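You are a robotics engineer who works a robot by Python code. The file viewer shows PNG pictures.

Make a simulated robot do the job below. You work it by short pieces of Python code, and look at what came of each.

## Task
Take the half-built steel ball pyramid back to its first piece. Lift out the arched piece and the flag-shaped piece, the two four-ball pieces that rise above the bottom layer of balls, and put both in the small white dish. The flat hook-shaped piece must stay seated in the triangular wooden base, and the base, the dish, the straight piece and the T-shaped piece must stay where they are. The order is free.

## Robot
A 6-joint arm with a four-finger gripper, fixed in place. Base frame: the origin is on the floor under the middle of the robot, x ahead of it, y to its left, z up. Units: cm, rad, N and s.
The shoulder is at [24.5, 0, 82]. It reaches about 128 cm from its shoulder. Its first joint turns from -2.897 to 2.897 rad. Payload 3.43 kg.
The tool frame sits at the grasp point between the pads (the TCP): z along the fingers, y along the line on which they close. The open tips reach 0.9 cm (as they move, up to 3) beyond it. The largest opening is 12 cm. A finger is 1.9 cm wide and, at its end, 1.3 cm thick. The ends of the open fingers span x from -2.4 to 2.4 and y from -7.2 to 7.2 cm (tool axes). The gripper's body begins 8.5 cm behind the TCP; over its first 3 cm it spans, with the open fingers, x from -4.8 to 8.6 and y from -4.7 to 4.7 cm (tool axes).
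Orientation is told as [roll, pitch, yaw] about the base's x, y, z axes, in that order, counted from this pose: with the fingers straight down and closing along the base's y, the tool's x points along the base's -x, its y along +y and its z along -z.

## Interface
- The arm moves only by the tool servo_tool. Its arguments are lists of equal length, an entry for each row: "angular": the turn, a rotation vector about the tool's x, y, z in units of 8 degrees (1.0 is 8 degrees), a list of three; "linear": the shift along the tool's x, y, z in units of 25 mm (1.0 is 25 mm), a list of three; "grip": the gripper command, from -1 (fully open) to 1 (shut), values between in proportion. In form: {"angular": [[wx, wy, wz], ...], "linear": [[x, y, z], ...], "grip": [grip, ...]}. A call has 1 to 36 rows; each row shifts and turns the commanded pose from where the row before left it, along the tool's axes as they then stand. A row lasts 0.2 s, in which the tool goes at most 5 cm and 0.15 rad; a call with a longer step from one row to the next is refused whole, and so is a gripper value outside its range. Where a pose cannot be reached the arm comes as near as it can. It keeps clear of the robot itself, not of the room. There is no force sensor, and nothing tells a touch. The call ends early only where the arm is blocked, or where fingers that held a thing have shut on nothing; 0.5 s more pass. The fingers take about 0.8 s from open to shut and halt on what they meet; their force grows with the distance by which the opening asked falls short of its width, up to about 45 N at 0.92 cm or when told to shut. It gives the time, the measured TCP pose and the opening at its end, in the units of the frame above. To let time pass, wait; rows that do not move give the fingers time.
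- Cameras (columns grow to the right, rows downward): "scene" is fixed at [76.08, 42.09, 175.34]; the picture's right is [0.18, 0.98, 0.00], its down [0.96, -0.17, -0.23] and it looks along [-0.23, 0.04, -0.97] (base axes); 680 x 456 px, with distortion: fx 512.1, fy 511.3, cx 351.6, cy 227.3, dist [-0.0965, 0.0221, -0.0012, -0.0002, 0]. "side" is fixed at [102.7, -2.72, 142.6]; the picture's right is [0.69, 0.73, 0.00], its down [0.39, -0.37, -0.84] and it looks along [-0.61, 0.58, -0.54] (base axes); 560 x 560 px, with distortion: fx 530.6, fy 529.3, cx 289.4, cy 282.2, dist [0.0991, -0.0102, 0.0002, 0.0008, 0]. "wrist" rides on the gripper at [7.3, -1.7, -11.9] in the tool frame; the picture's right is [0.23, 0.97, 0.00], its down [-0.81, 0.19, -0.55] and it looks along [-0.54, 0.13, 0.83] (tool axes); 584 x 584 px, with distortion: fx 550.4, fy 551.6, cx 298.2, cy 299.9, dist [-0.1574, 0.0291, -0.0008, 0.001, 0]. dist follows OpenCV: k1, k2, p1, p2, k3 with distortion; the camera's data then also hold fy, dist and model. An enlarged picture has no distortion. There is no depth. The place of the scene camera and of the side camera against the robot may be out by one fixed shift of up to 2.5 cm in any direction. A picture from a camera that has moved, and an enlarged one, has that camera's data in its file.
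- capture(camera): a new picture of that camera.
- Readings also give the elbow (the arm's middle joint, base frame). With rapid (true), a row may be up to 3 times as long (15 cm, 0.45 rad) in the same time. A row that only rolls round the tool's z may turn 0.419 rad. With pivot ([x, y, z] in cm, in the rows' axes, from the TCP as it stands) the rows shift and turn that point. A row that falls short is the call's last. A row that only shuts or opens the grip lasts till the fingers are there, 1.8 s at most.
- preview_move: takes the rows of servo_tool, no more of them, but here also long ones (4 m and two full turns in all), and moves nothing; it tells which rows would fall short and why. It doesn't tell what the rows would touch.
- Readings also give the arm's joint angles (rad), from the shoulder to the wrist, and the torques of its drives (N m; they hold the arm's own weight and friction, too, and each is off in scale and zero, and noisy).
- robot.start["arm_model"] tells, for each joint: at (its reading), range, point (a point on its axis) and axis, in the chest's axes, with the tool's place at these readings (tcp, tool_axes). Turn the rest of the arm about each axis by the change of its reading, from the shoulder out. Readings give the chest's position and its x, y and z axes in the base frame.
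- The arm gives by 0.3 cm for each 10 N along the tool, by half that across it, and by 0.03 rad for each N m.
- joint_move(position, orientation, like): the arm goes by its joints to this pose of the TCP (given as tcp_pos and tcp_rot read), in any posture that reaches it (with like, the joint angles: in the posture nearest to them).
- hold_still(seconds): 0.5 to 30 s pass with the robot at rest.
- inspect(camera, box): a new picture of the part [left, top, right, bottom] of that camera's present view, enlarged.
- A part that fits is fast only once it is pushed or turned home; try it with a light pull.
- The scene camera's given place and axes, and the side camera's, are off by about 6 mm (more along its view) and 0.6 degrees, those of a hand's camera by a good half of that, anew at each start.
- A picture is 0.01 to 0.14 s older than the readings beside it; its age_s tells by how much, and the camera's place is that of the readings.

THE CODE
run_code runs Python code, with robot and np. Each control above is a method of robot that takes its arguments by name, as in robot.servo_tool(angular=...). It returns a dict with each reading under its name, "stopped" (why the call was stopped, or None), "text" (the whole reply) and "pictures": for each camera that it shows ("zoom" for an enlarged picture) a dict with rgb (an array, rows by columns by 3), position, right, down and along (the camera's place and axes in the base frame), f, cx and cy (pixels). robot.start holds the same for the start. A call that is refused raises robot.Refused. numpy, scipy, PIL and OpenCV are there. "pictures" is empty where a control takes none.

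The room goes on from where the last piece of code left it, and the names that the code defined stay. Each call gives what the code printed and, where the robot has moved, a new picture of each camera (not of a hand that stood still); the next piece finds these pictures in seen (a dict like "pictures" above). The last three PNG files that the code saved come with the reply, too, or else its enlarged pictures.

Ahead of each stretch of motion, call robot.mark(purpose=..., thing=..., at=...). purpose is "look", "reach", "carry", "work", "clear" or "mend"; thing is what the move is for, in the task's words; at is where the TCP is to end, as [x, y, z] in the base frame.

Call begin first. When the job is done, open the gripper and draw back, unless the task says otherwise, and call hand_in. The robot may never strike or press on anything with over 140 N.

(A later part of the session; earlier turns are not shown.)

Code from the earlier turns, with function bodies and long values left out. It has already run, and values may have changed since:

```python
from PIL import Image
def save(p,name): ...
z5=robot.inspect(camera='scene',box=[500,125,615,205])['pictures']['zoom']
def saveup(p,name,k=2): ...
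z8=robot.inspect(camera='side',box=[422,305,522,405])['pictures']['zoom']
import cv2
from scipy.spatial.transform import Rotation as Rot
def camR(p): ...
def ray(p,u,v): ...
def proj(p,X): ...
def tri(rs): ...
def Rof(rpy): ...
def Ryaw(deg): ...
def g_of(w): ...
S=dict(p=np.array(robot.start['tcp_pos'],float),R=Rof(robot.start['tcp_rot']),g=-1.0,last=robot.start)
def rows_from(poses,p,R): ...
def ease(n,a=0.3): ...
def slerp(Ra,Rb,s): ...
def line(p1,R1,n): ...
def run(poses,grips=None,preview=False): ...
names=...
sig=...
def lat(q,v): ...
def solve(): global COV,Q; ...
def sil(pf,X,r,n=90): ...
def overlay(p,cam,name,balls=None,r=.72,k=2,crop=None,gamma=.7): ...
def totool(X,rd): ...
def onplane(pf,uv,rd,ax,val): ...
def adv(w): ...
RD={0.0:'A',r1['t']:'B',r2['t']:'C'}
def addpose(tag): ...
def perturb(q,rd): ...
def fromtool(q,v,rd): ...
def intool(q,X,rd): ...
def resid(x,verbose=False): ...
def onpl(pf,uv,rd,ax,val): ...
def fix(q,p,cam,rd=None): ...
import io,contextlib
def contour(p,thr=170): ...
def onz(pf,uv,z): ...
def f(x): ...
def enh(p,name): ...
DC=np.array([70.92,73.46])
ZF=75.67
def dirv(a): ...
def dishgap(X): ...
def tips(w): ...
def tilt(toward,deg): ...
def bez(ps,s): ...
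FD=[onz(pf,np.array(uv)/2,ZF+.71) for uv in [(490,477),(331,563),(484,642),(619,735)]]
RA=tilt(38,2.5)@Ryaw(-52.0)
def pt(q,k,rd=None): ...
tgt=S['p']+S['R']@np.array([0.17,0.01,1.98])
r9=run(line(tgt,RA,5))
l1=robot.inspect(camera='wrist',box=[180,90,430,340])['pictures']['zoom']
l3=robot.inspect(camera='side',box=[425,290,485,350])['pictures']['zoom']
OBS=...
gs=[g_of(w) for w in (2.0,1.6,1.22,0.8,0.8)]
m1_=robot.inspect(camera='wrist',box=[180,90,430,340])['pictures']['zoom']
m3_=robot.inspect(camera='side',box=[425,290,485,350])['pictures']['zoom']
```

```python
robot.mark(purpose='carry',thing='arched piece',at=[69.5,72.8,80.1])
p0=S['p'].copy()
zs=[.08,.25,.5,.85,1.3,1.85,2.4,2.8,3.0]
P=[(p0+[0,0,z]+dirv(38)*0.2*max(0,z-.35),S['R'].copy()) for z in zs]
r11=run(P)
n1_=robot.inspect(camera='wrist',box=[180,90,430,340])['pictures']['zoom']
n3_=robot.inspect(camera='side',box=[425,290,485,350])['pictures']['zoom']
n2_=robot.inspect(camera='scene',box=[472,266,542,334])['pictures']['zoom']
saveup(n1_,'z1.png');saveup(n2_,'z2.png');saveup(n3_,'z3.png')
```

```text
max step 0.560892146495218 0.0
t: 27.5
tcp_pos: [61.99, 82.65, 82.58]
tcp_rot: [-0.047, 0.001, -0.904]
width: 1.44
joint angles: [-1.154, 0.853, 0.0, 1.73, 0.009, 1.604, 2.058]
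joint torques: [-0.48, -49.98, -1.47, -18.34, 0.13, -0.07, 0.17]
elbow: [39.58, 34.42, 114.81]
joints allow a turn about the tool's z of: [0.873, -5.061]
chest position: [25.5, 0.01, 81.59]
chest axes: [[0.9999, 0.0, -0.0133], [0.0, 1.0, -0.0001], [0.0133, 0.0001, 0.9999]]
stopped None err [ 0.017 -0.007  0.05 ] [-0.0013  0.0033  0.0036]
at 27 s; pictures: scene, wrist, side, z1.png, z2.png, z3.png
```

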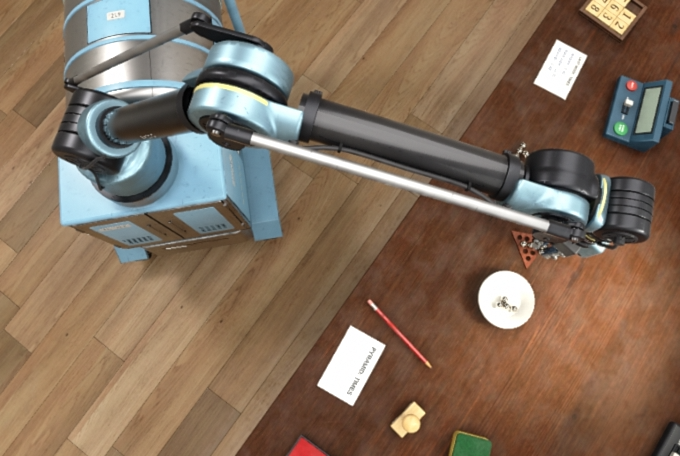

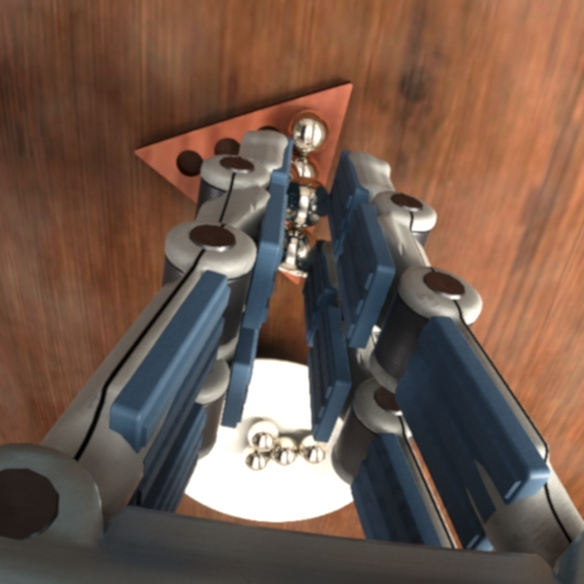

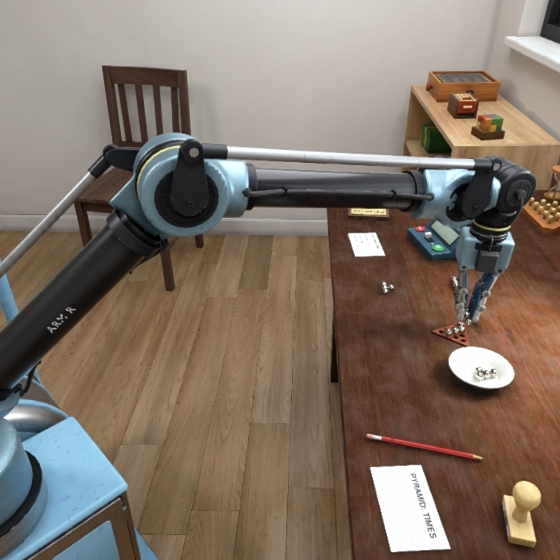

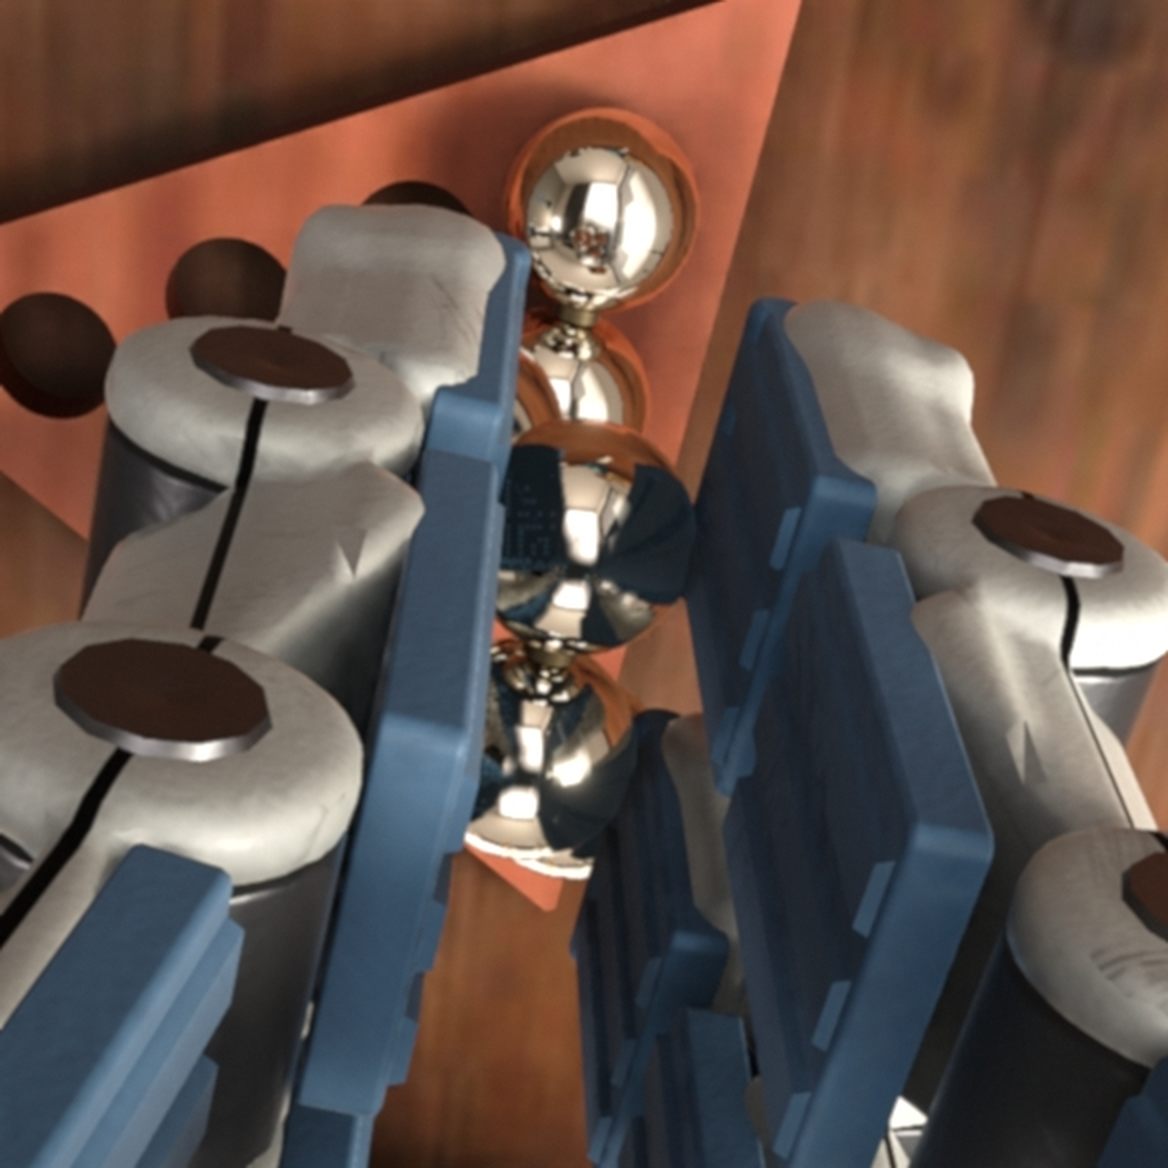

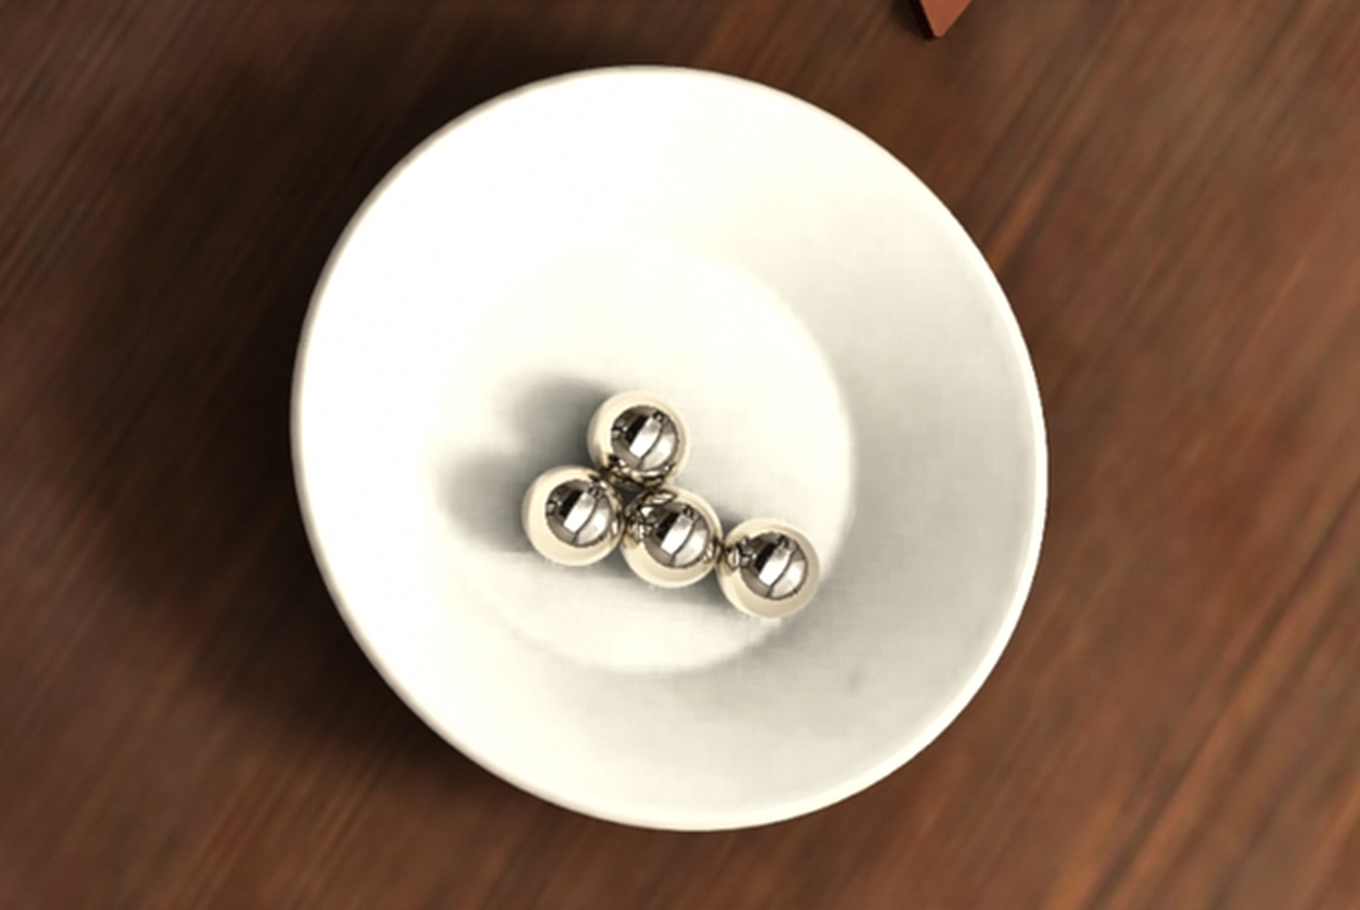

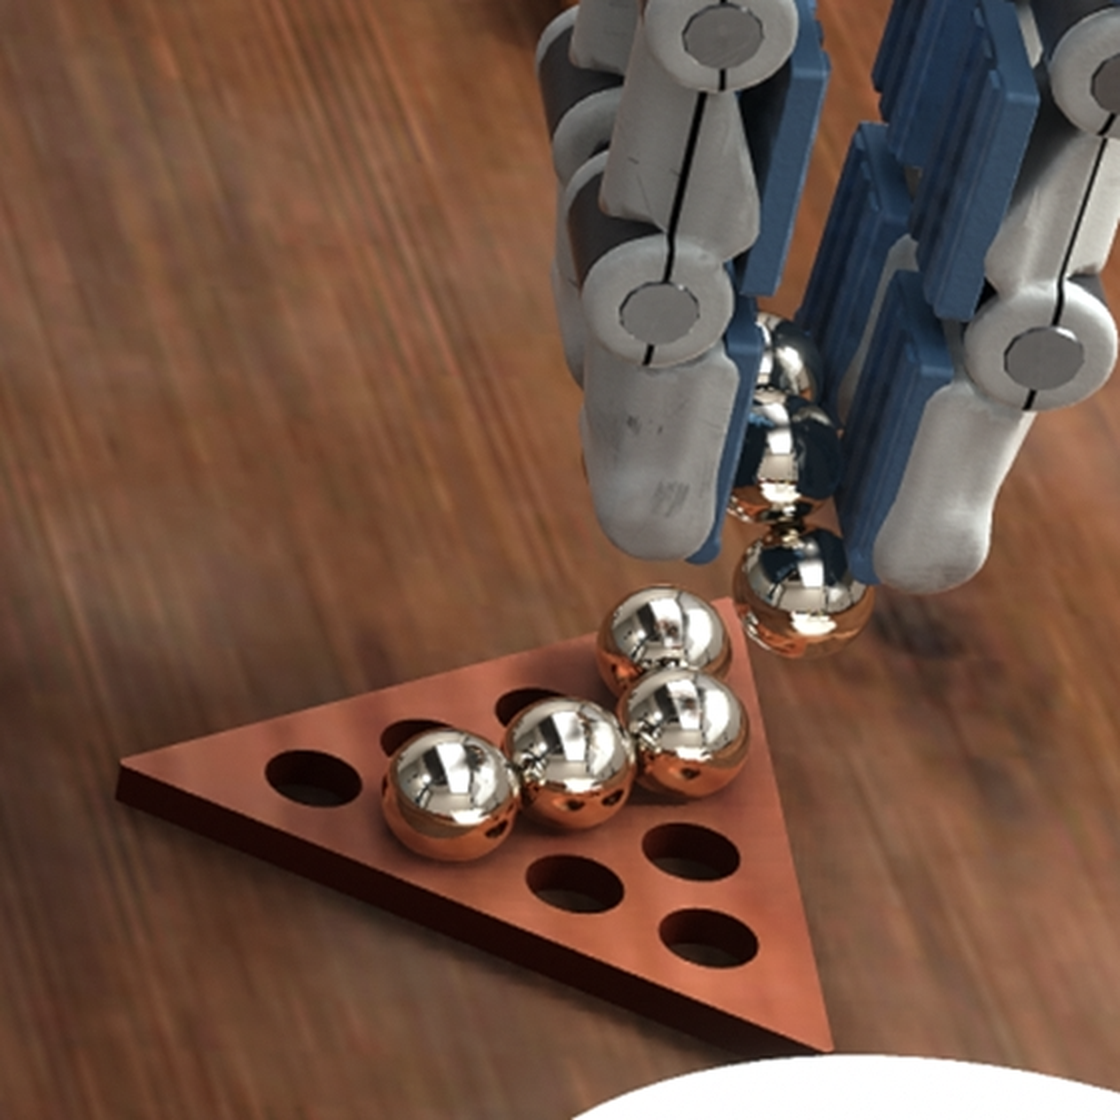

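```python
ARCH={k:intool(Q,pt(Q,k,r9),r9) for k in ['u0','u1','m0','b2']}
pf=fix(Q,n2_,'scene');FD2=[onz(pf,np.array(uv)/2,ZF+.71) for uv in [(638,439),(573,516),(671,537),(769,567)]]
print(np.round(FD,2),np.round(FD2,2));FB=np.array(FD2)
mid=(ARCH['m0']+ARCH['b2'])/2
rr=np.linspace(0,5.45,80);zz=ZF+np.clip((rr-3.1)/(5.2-3.1),0,1)*1.8
def dg(X):
    X=np.atleast_2d(X);r=np.linalg.norm(X[:,:2]-DC,axis=1);d=np.hypot(rr-r[:,None],zz-X[:,2:3]).min(1)
    return np.where((r<5.45)&(X[:,2]<np.interp(r,rr,zz)),-d,d)
def fingerball(p,R,w0,w1):
    v=(FB-p)@R;dx=np.maximum(np.abs(v[:,0])-2.4,0);dy=np.maximum(np.maximum(w0/2-np.abs(v[:,1]),np.abs(v[:,1])-w1/2-1.35),0);dz=np.maximum(v[:,2]-3.07,0)
    return (np.sqrt(dx**2+dy**2+dz**2)-.71).min()
AV=np.array(list(ARCH.values()));TP=np.array(tips(2.2))+[0,0,.05]
def cand(dy,tl,a,b):
    R=Rot.from_euler('z',dy,degrees=True).as_matrix()@RA
    ax=R@(ARCH['m0']-ARCH['b2']);ax[2]=0;ax/=np.linalg.norm(ax);nn=np.cross(ax,[0,0,1])
    if nn@(R@(ARCH['u0']-mid))<0: nn=-nn
    k=np.cross([0,0,1],nn);G=np.r_[DC,ZF+.71]+a*dirv(38)+b*dirv(128)
    R1=Rot.from_rotvec(k*np.radians(tl)).as_matrix()@R;p=G-R1@mid;X=p+AV@R1.T
    R2=Rot.from_rotvec(k*np.radians(57)).as_matrix()@R;X2=G+nn*.5*np.radians(57-tl)+(AV-mid)@R2.T
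    bb=lambda X:(np.linalg.norm(X[:,None]-FB,axis=2)-1.42).min()
    rad=lambda X:2.85-np.linalg.norm(X[:,:2]-DC,axis=1).max()
    return [dg(p+TP@R1.T).min(),fingerball(p,R1,1.44,2.2),bb(X),rad(X[2:])+.2,bb(X2)+.2,rad(X2[[0,2,3]])+.6],p,R1,G
res=[]
for dy in range(-30,151,15):
  for tl in (-10,0,10,20):
    for a in np.arange(-2.4,2,.3):
      for b in np.arange(-1,2.5,.3):
        if 1.1<np.hypot(a,b)<2.6: res.append((min(cand(dy,tl,a,b)[0]),dy,tl,a,b))
for dy in range(-30,151,15):
    b=max(r for r in res if r[1]==dy);print(np.round(b,2),np.round(cand(*b[1:])[0],2))
```

```text
[[70.78 73.2  76.38]
 [71.68 71.97 76.38]
 [72.2  73.33 76.38]
 [72.9  74.61 76.38]] [[70.72 73.22 76.38]
 [71.64 72.04 76.38]
 [72.17 73.36 76.38]
 [72.83 74.66 76.38]]
[ -0.26 -30.     0.    -1.8    1.1 ] [-0.17 -0.12  0.08  0.05 -0.26  0.72]
[ -0.19 -15.     0.     1.5   -0.7 ] [-0.19  0.02 -0.11  0.37 -0.13  0.3 ]
[-0.22  0.    0.    1.5  -0.4 ] [-0.13 -0.02 -0.13  0.41 -0.22  0.46]
[ -0.19  15.   -10.    -0.     1.4 ] [ 0.19 -0.19 -0.09  0.56  0.23 -0.03]
[-0.16 30.    0.   -0.    1.1 ] [-0.16 -0.03 -0.11  0.97  0.19  0.29]
[-0.18 45.    0.   -0.    1.1 ] [-0.18  0.03 -0.02  1.15  0.49  0.3 ]
[-0.12 60.    0.    0.3   1.1 ] [-0.12  0.05 -0.07  1.11  0.58  0.42]
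[-0.16 75.    0.   -0.    1.1 ] [-0.1   0.05 -0.16  1.14  0.48  0.45]
[-0.19 90.    0.   -0.3   1.1 ] [-0.12  0.05 -0.19  1.12  0.45  0.42]
[ -0.17 105.   -10.    -0.3    2.  ] [-0.17 -0.17  0.04  0.07  0.83 -0.16]
[ -0.15 120.   -10.    -0.9    1.4 ] [ 0.13 -0.15 -0.13  0.51  0.64  0.  ]
[ -0.16 135.   -10.    -1.2    0.8 ] [ 0.3  -0.16 -0.13  0.82  0.6   0.09]
[ -0.15 150.   -10.    -1.5    0.8 ] [ 0.11 -0.15 -0.15  0.47  0.62 -0.02]
at 27 s; pictures: none, as the robot has not moved
```

```python
from scipy.optimize import differential_evolution
def tipsR(w): return np.array([[x,s*(w/2+y),z] for x in np.linspace(-2.4,2.4,7) for s in(-1,1) for y,z in((0,3.05),(1.0,3.05),(1.35,2.8))])
TP=tipsR(2.2)
def cand2(v):
    dy,t1,t2,a,b,z=v
    R=Rot.from_rotvec(np.radians([t1,t2,0])).as_matrix()@Ryaw(-52+dy)
    G=np.r_[DC,ZF+.71+z]+a*dirv(38)+b*dirv(128);p=G-R@mid;X=p+AV@R.T
    g=dg(X[2:])-.71
    return dict(dish=dg(p+TP@R.T).min(),fb=fingerball(p,R,1.44,2.2),bb=(np.linalg.norm(X[:,None]-FB,axis=2)-1.42).min(),g=g,p=p,R=R,G=G,X=X)
def cost(v):
    c=cand2(v);return -min(c['dish'],c['fb'],c['bb'],.33)+3*np.abs(c['g']-.04).sum()+.25*v[5]+.0005*abs(v[0])+.001*np.hypot(v[1],v[2])
SOL=[]
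for rng in [(-45,0),(0,45),(45,100)]:
    so=differential_evolution(cost,[rng,(-15,15),(-15,15),(-3,2.5),(-.5,3.2),(0,.8)],seed=1,maxiter=250,popsize=20,tol=1e-4,polish=False)
    c=cand2(so.x);SOL.append(so.x);print(np.round(so.x,2),round(so.fun,3),{k:np.round(c[k],2) for k in['dish','fb','bb','g']},np.round((c['X'][:,:2]-DC)@np.array([dirv(38)[:2],dirv(128)[:2]]).T,2).tolist())
```

```text
[-23.19  -3.46   2.28  -3.    -0.5    0.45] -0.123 {'dish': np.float64(0.25), 'fb': np.float64(0.25), 'bb': np.float64(1.17), 'g': array([0.04, 0.04])} [[-2.33, 0.48], [-2.91, -0.9], [-3.16, 0.79], [-2.84, -1.79]]
[19.63  5.5  -0.91  2.11  2.28  0.5 ] -0.189 {'dish': np.float64(0.33), 'fb': np.float64(0.33), 'bb': np.float64(0.54), 'g': array([0.04, 0.04])} [[1.81, 3.3], [2.32, 1.9], [1.12, 3.12], [3.09, 1.44]]
[46.28  6.08  2.22  0.82  2.91  0.44] -0.19 {'dish': np.float64(0.33), 'fb': np.float64(0.33), 'bb': np.float64(1.46), 'g': array([0.04, 0.04])} [[0.1, 3.67], [1.19, 2.64], [-0.44, 3.22], [2.08, 2.6]]
at 27 s; pictures: none, as the robot has not moved
```

```python
c=cand2(SOL[2]);RQ=c['R'];goal=c['G']+[-0.02,0.02,-0.04];start=S['p']+S['R']@mid
P=[]
for s in ease(15,.38):
    X=bez([start,start+(goal-start)*[.5,.5,0]+[0,0,1.2],goal+[0,0,3.8],goal],s);R=slerp(S['R'],RQ,min(1,s/0.88))
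    P.append((X-R@mid,R))
print([(round(float(dg(p+AV@R.T).min()-.71),2),round(float(dg(p+tipsR(1.44)@R.T).min()),2),round(float(fingerball(p,R,1.44,1.44)),2)) for p,R in P])
assert min(dg(p+AV@R.T).min()-.71 for p,R in P[:10])>.8
robot.mark(purpose='carry',thing='arched piece',at=P[-1][0].tolist())
r12=run(P)
o1_=robot.inspect(camera='wrist',box=[130,60,470,400])['pictures']['zoom']
o3_=robot.inspect(camera='side',box=[440,320,520,400])['pictures']['zoom']
saveup(o1_,'z1.png');saveup(o3_,'z3.png')
```

```text
[(5.27, 5.22, 10.08), (4.95, 4.97, 9.79), (4.31, 4.43, 9.19), (3.45, 3.71, 8.24), (2.55, 3.03, 7.08), (1.85, 2.82, 5.86), (1.52, 2.88, 4.79), (1.43, 2.78, 3.89), (1.13, 2.56, 3.13), (0.96, 2.12, 2.46), (0.87, 1.6, 1.86), (0.57, 1.08, 1.23), (0.24, 0.59, 0.77), (0.04, 0.32, 0.56), (-0.01, 0.26, 0.52)]
max step 1.3707771393174042 0.09369199923046981
t: 30.5
tcp_pos: [69.62, 76.03, 80.5]
tcp_rot: [0.1, 0.05, -0.098]
width: 1.44
joint angles: [-1.025, 0.745, 0.0, 1.868, 0.079, 1.496, 1.122]
joint torques: [-0.11, -46.54, -1.31, -18.75, 0.28, -0.28, 0.18]
elbow: [41.85, 29.11, 118.33]
joints allow a turn about the tool's z of: [1.745, -4.014]
chest position: [25.5, 0.02, 81.59]
chest axes: [[0.9999, 0.0, -0.0134], [0.0, 1.0, -0.0001], [0.0134, 0.0001, 0.9999]]
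stopped None err [ 0.022 -0.06  -0.066] [-0.0018  0.0011 -0.0006]
at 31 s; pictures: scene, wrist, side, z1.png, z3.png
```

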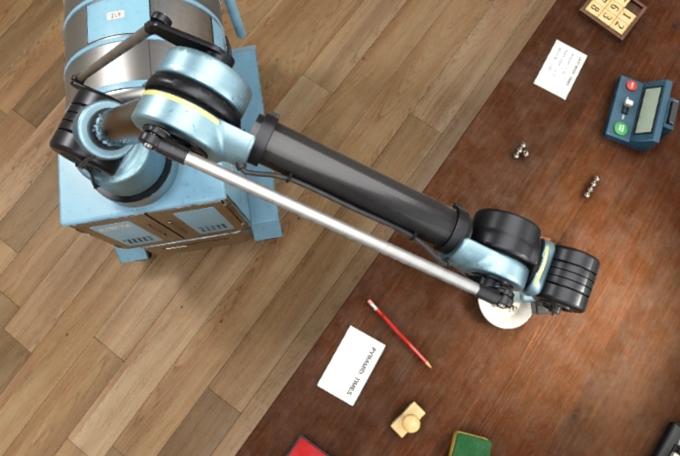

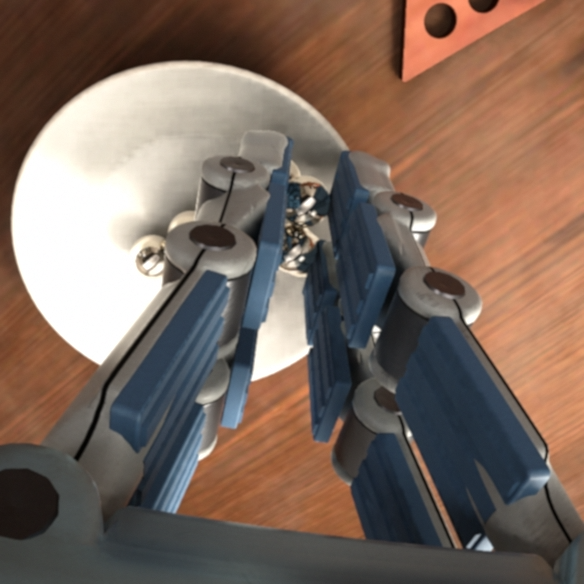

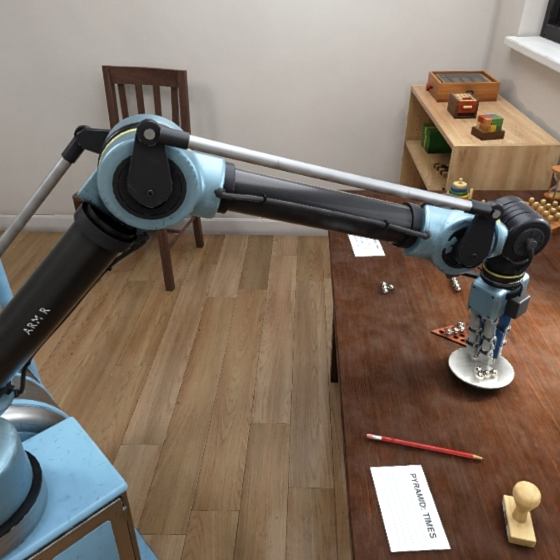

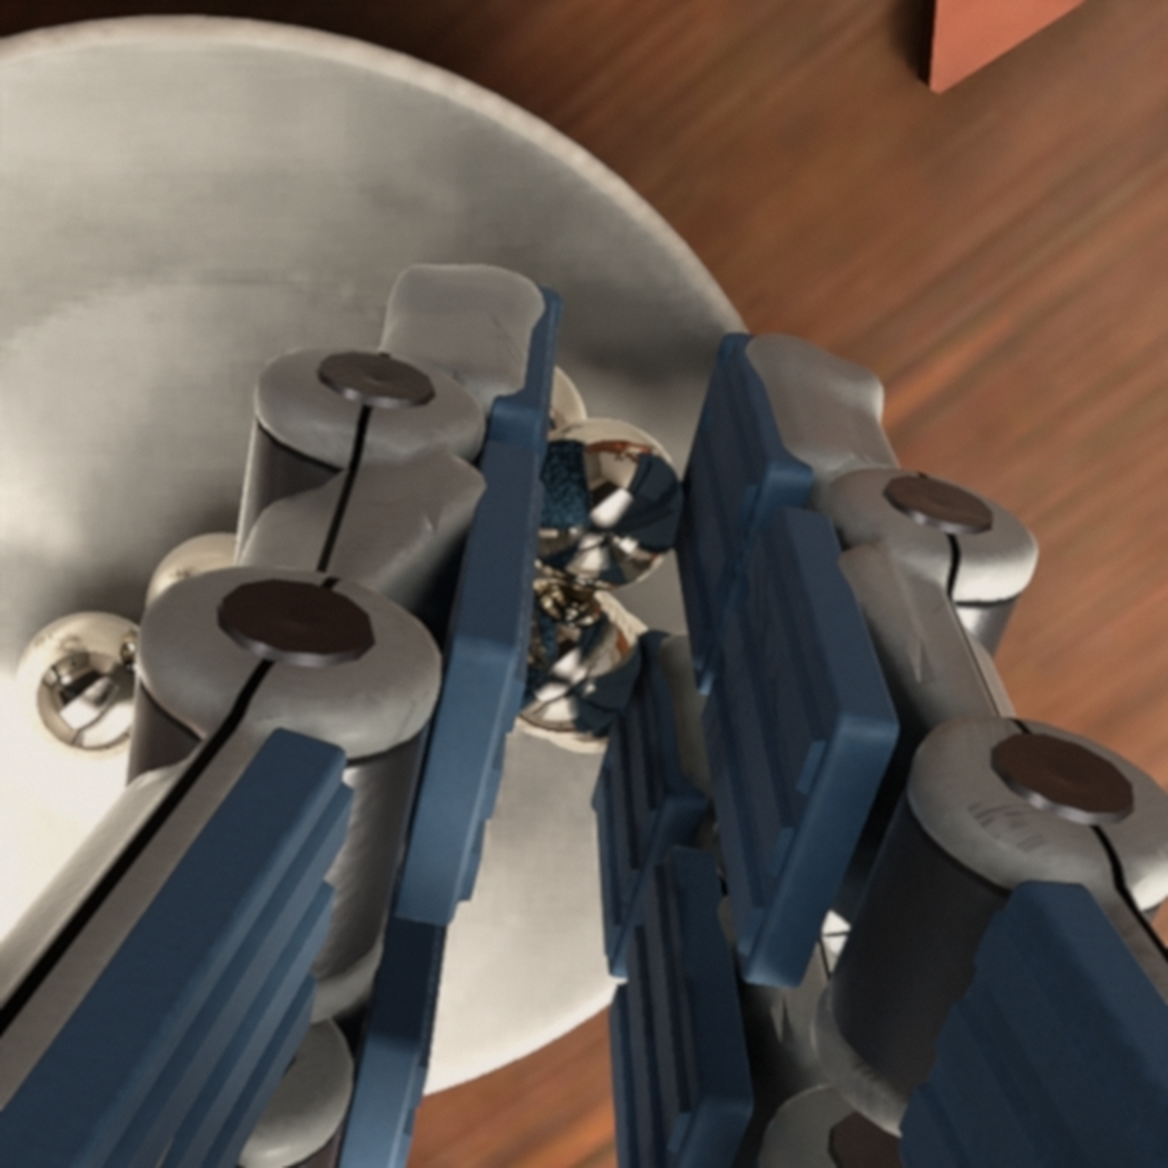

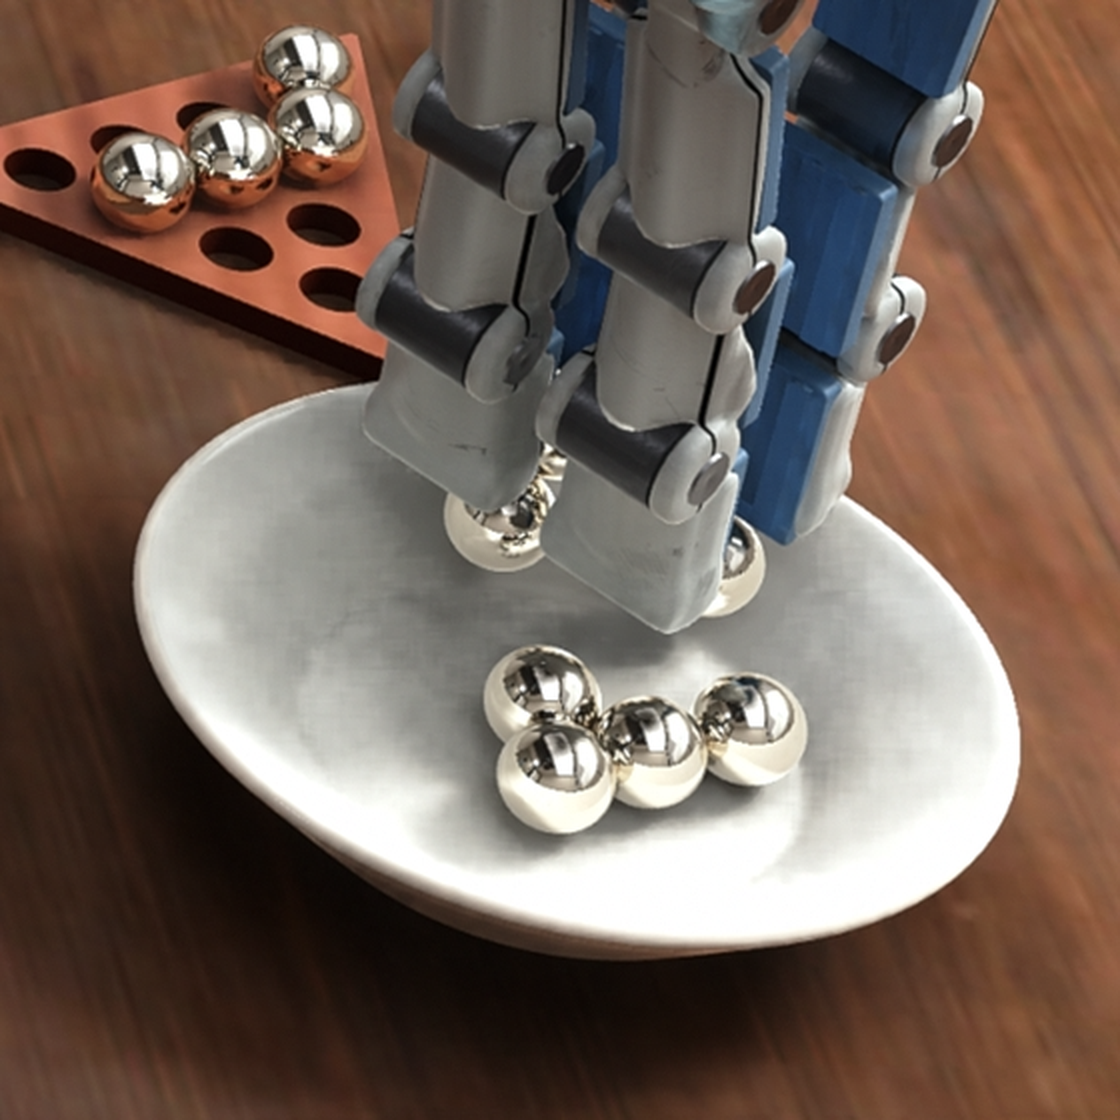

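```python
p0=S['p'].copy();end=p0+[-2,-7,15]
robot.mark(purpose='clear',thing='arched piece',at=end.tolist())
P=[(p0.copy(),S['R'].copy())]*4;ws=[1.3,1.75,2.2,2.2]
for s,w in zip(ease(11,.45),[2.2,2.7,3.4,4.6,6.2,8,10,12,12,12,12]):
    P.append((bez([p0,p0+[0,0,4],p0+[0,0,11],end],s),slerp(S['R'],Ryaw(-5.7),s)));ws.append(w)
r13=run(P,[g_of(w) for w in ws])
q1=robot.inspect(camera='wrist',box=[130,0,500,370])['pictures']['zoom']
q3=robot.inspect(camera='side',box=[422,305,522,405])['pictures']['zoom']
saveup(q1,'z1.png');saveup(q3,'z2.png')
Image.fromarray(((q3['rgb'].astype(int)+z8['rgb'])//2).astype(np.uint8)).resize((1120,1120)).save('z3.png')
```

```text
max step 2.760596368871388 0.01709195672112108
t: 34.2
tcp_pos: [67.5, 68.92, 95.6]
tcp_rot: [0.003, 0.0, -0.101]
width: 11.96
joint angles: [-1.028, 0.557, 0.0, 1.651, -0.01, 1.56, 1.129]
joint torques: [0.14, -42.13, -1.32, -18.35, -0.01, -0.18, 0.15]
elbow: [37.95, 22.43, 124.43]
joints allow a turn about the tool's z of: [1.745, -4.014]
chest position: [25.5, 0.01, 81.59]
chest axes: [[0.9999, 0.0, -0.0133], [0.0, 1.0, -0.0001], [0.0133, 0.0001, 0.9999]]
stopped None err [-0.098 -0.17   0.034] [ 0.003  -0.0003 -0.0015]
at 34 s; pictures: scene, wrist, side, z1.png, z2.png, z3.png
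```

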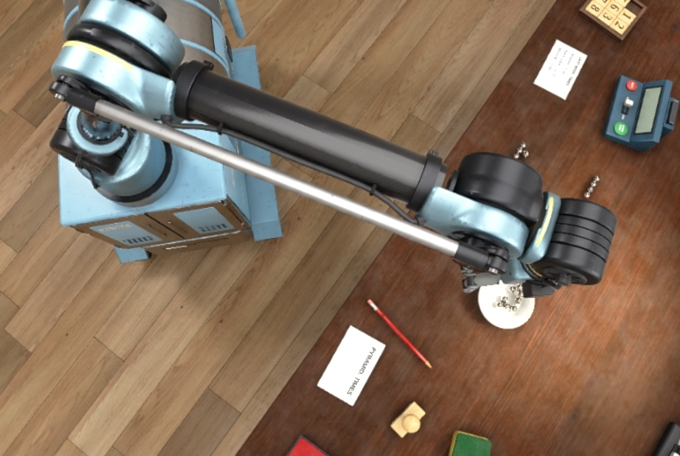

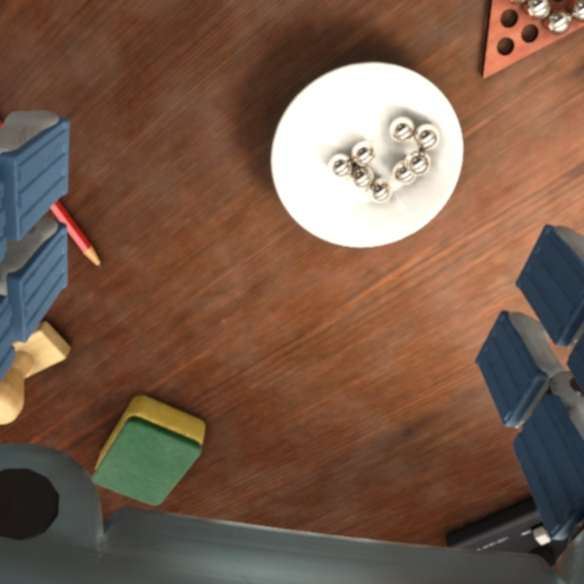

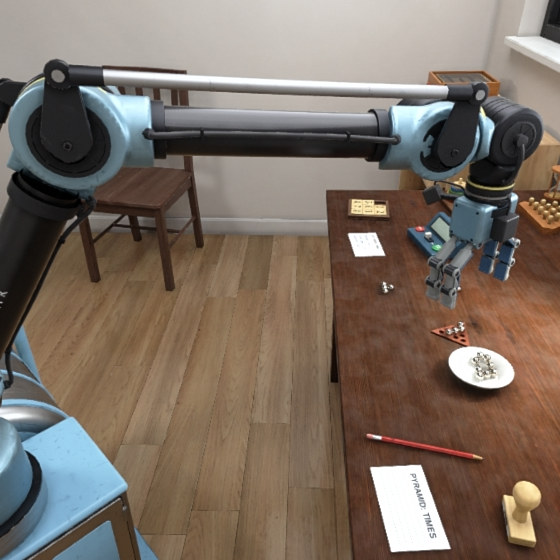

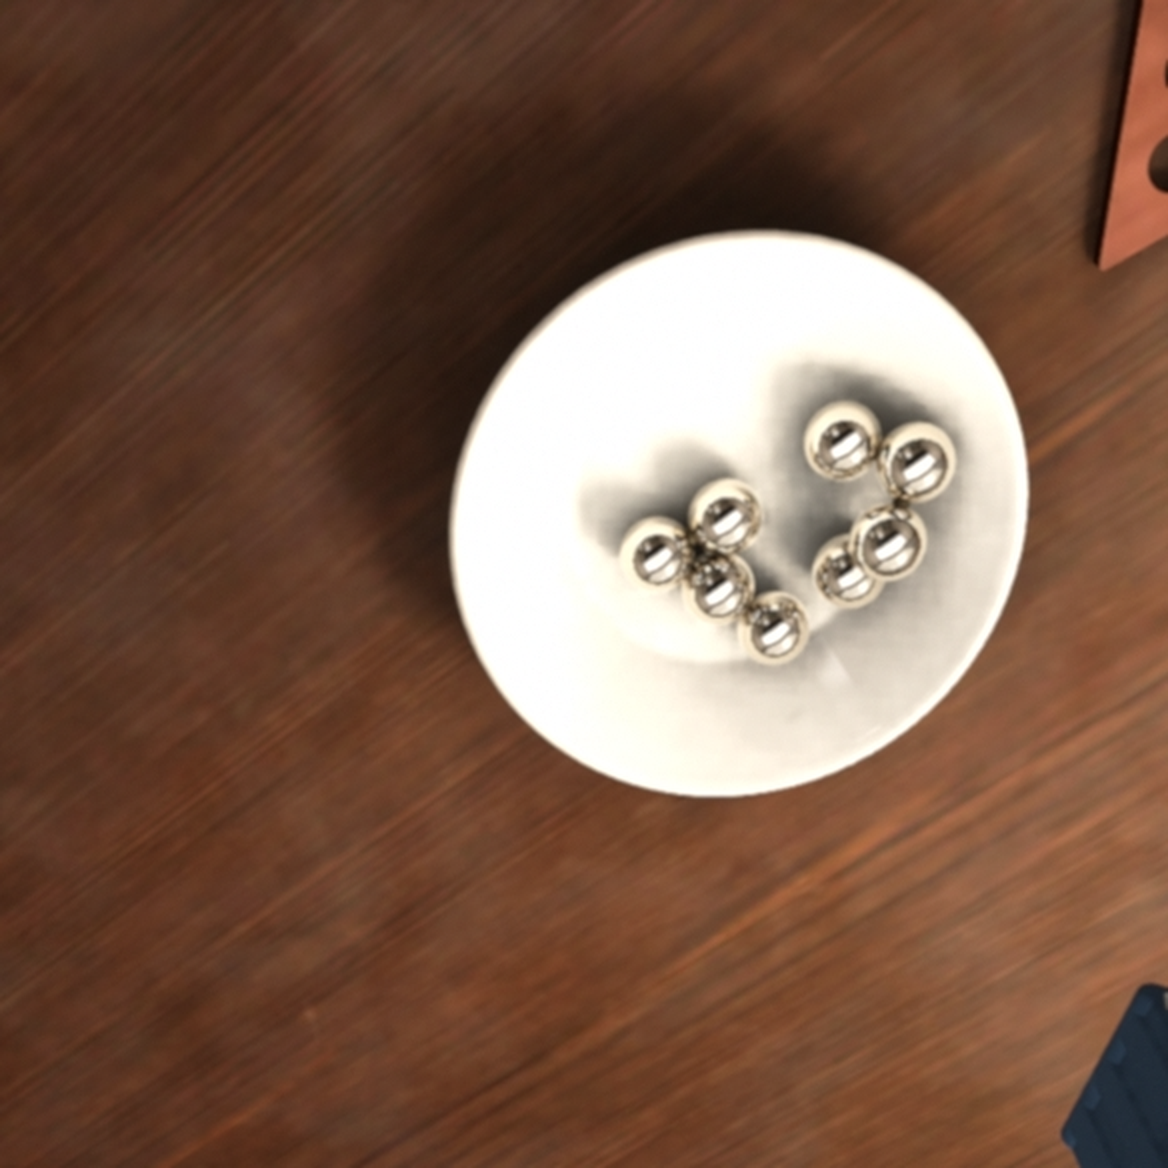

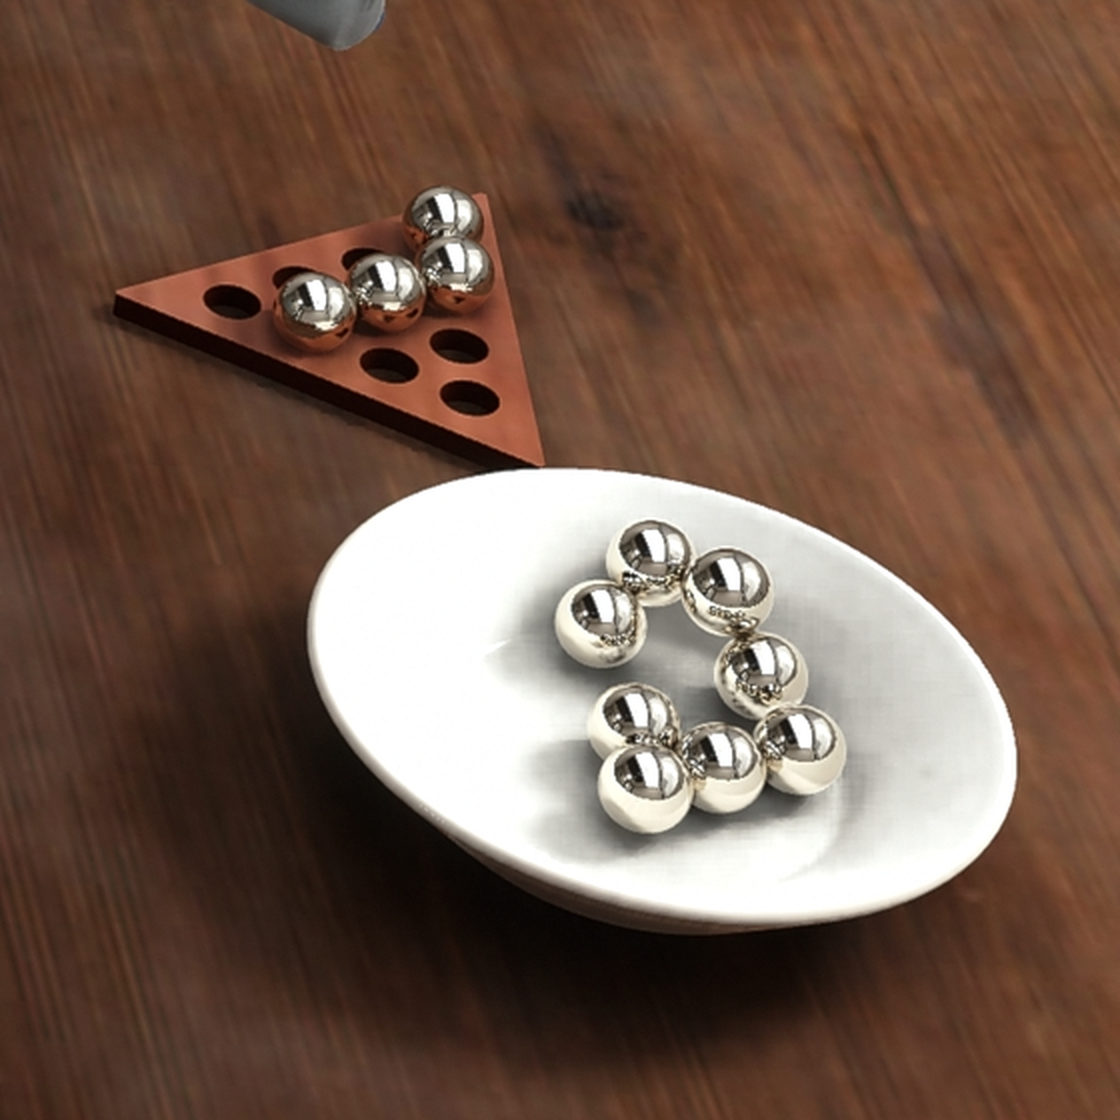

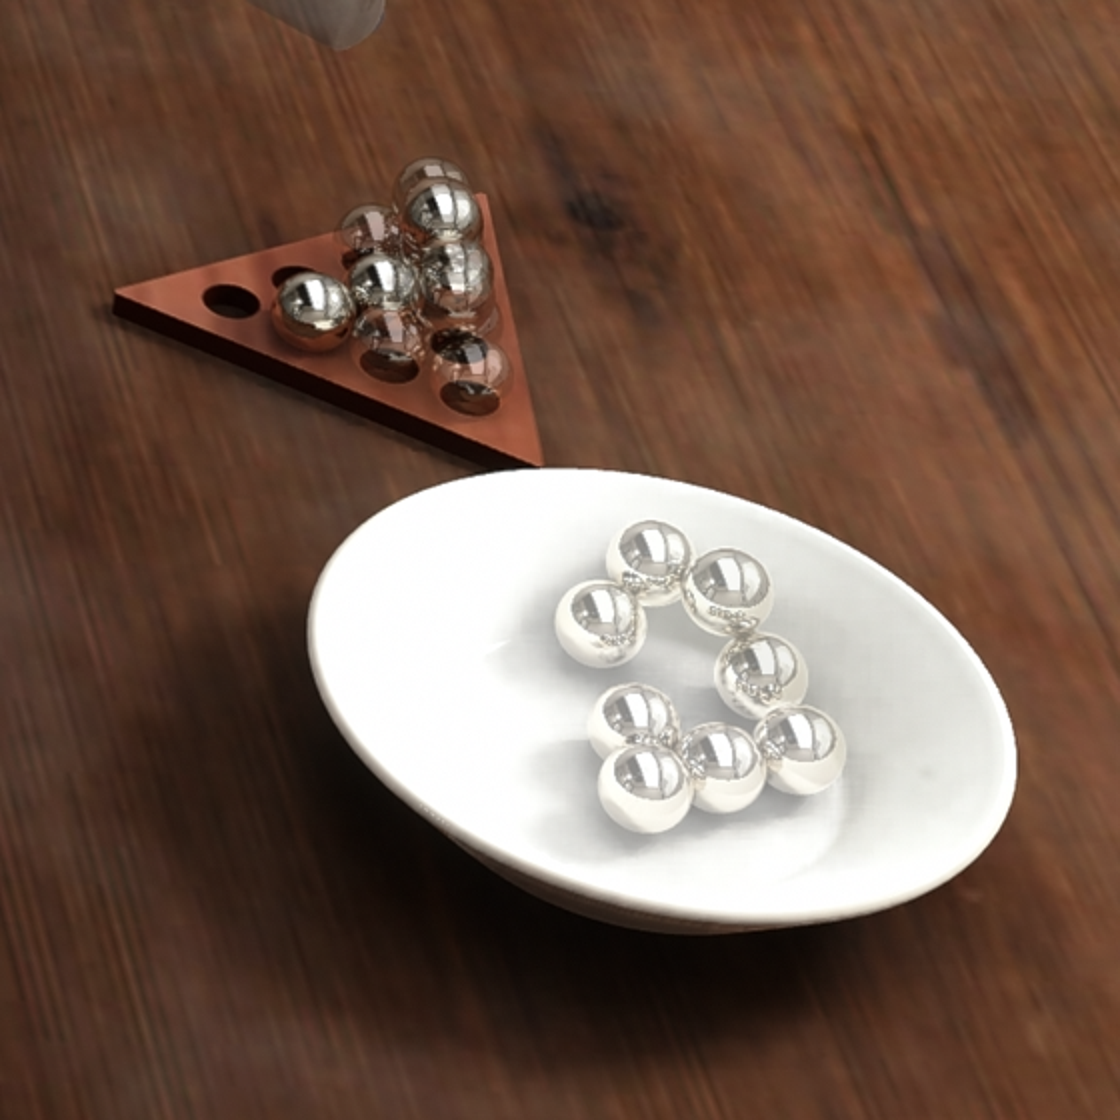

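```python
Xs=[]
for a,b in [((842,440),(600,623)),((918,460),(650,563)),((888,542),(729,591)),((849,573),(761,676))]:
    X,e=tri([ray(fix(Q,q1,'wrist',r13),a[0]/2,a[1]/2),ray(fix(Q,q3,'side'),b[0]/2,b[1]/2)]);Xs.append(X);print(np.round(X,2),round(np.linalg.norm(X[:2]-DC),2),np.round(e,2))
X=np.mean(Xs,0);print('centre',X,np.linalg.norm(X[:2]-DC))
q5=robot.inspect(camera='scene',box=[500,125,615,205])['pictures']['zoom']
q6=robot.inspect(camera='side',box=[422,305,522,405])['pictures']['zoom']
print(np.abs(cv2.GaussianBlur(q6['rgb'].astype(float)-q3['rgb'],(0,0),2)).max())
Image.fromarray(((q5['rgb'].astype(int)+z5['rgb'])//2).astype(np.uint8)).save('z1.png')
```

```text
[68.94 75.15 76.28] 2.6 [0.06 0.06]
[68.97 76.52 76.8 ] 3.62 [0.04 0.04]
[70.45 76.24 77.25] 2.82 [0.06 0.06]
[71.46 75.88 76.29] 2.48 [0.03 0.03]
centre [69.95891263 75.9475704  76.65488148] 2.666776221619063
1.257378779855869
at 34 s; pictures: z1.png
```

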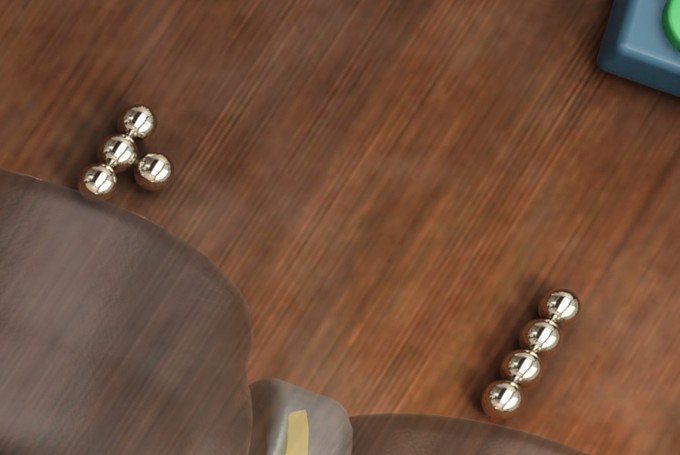

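Request:
hand_in()

```text
Handed in.
```

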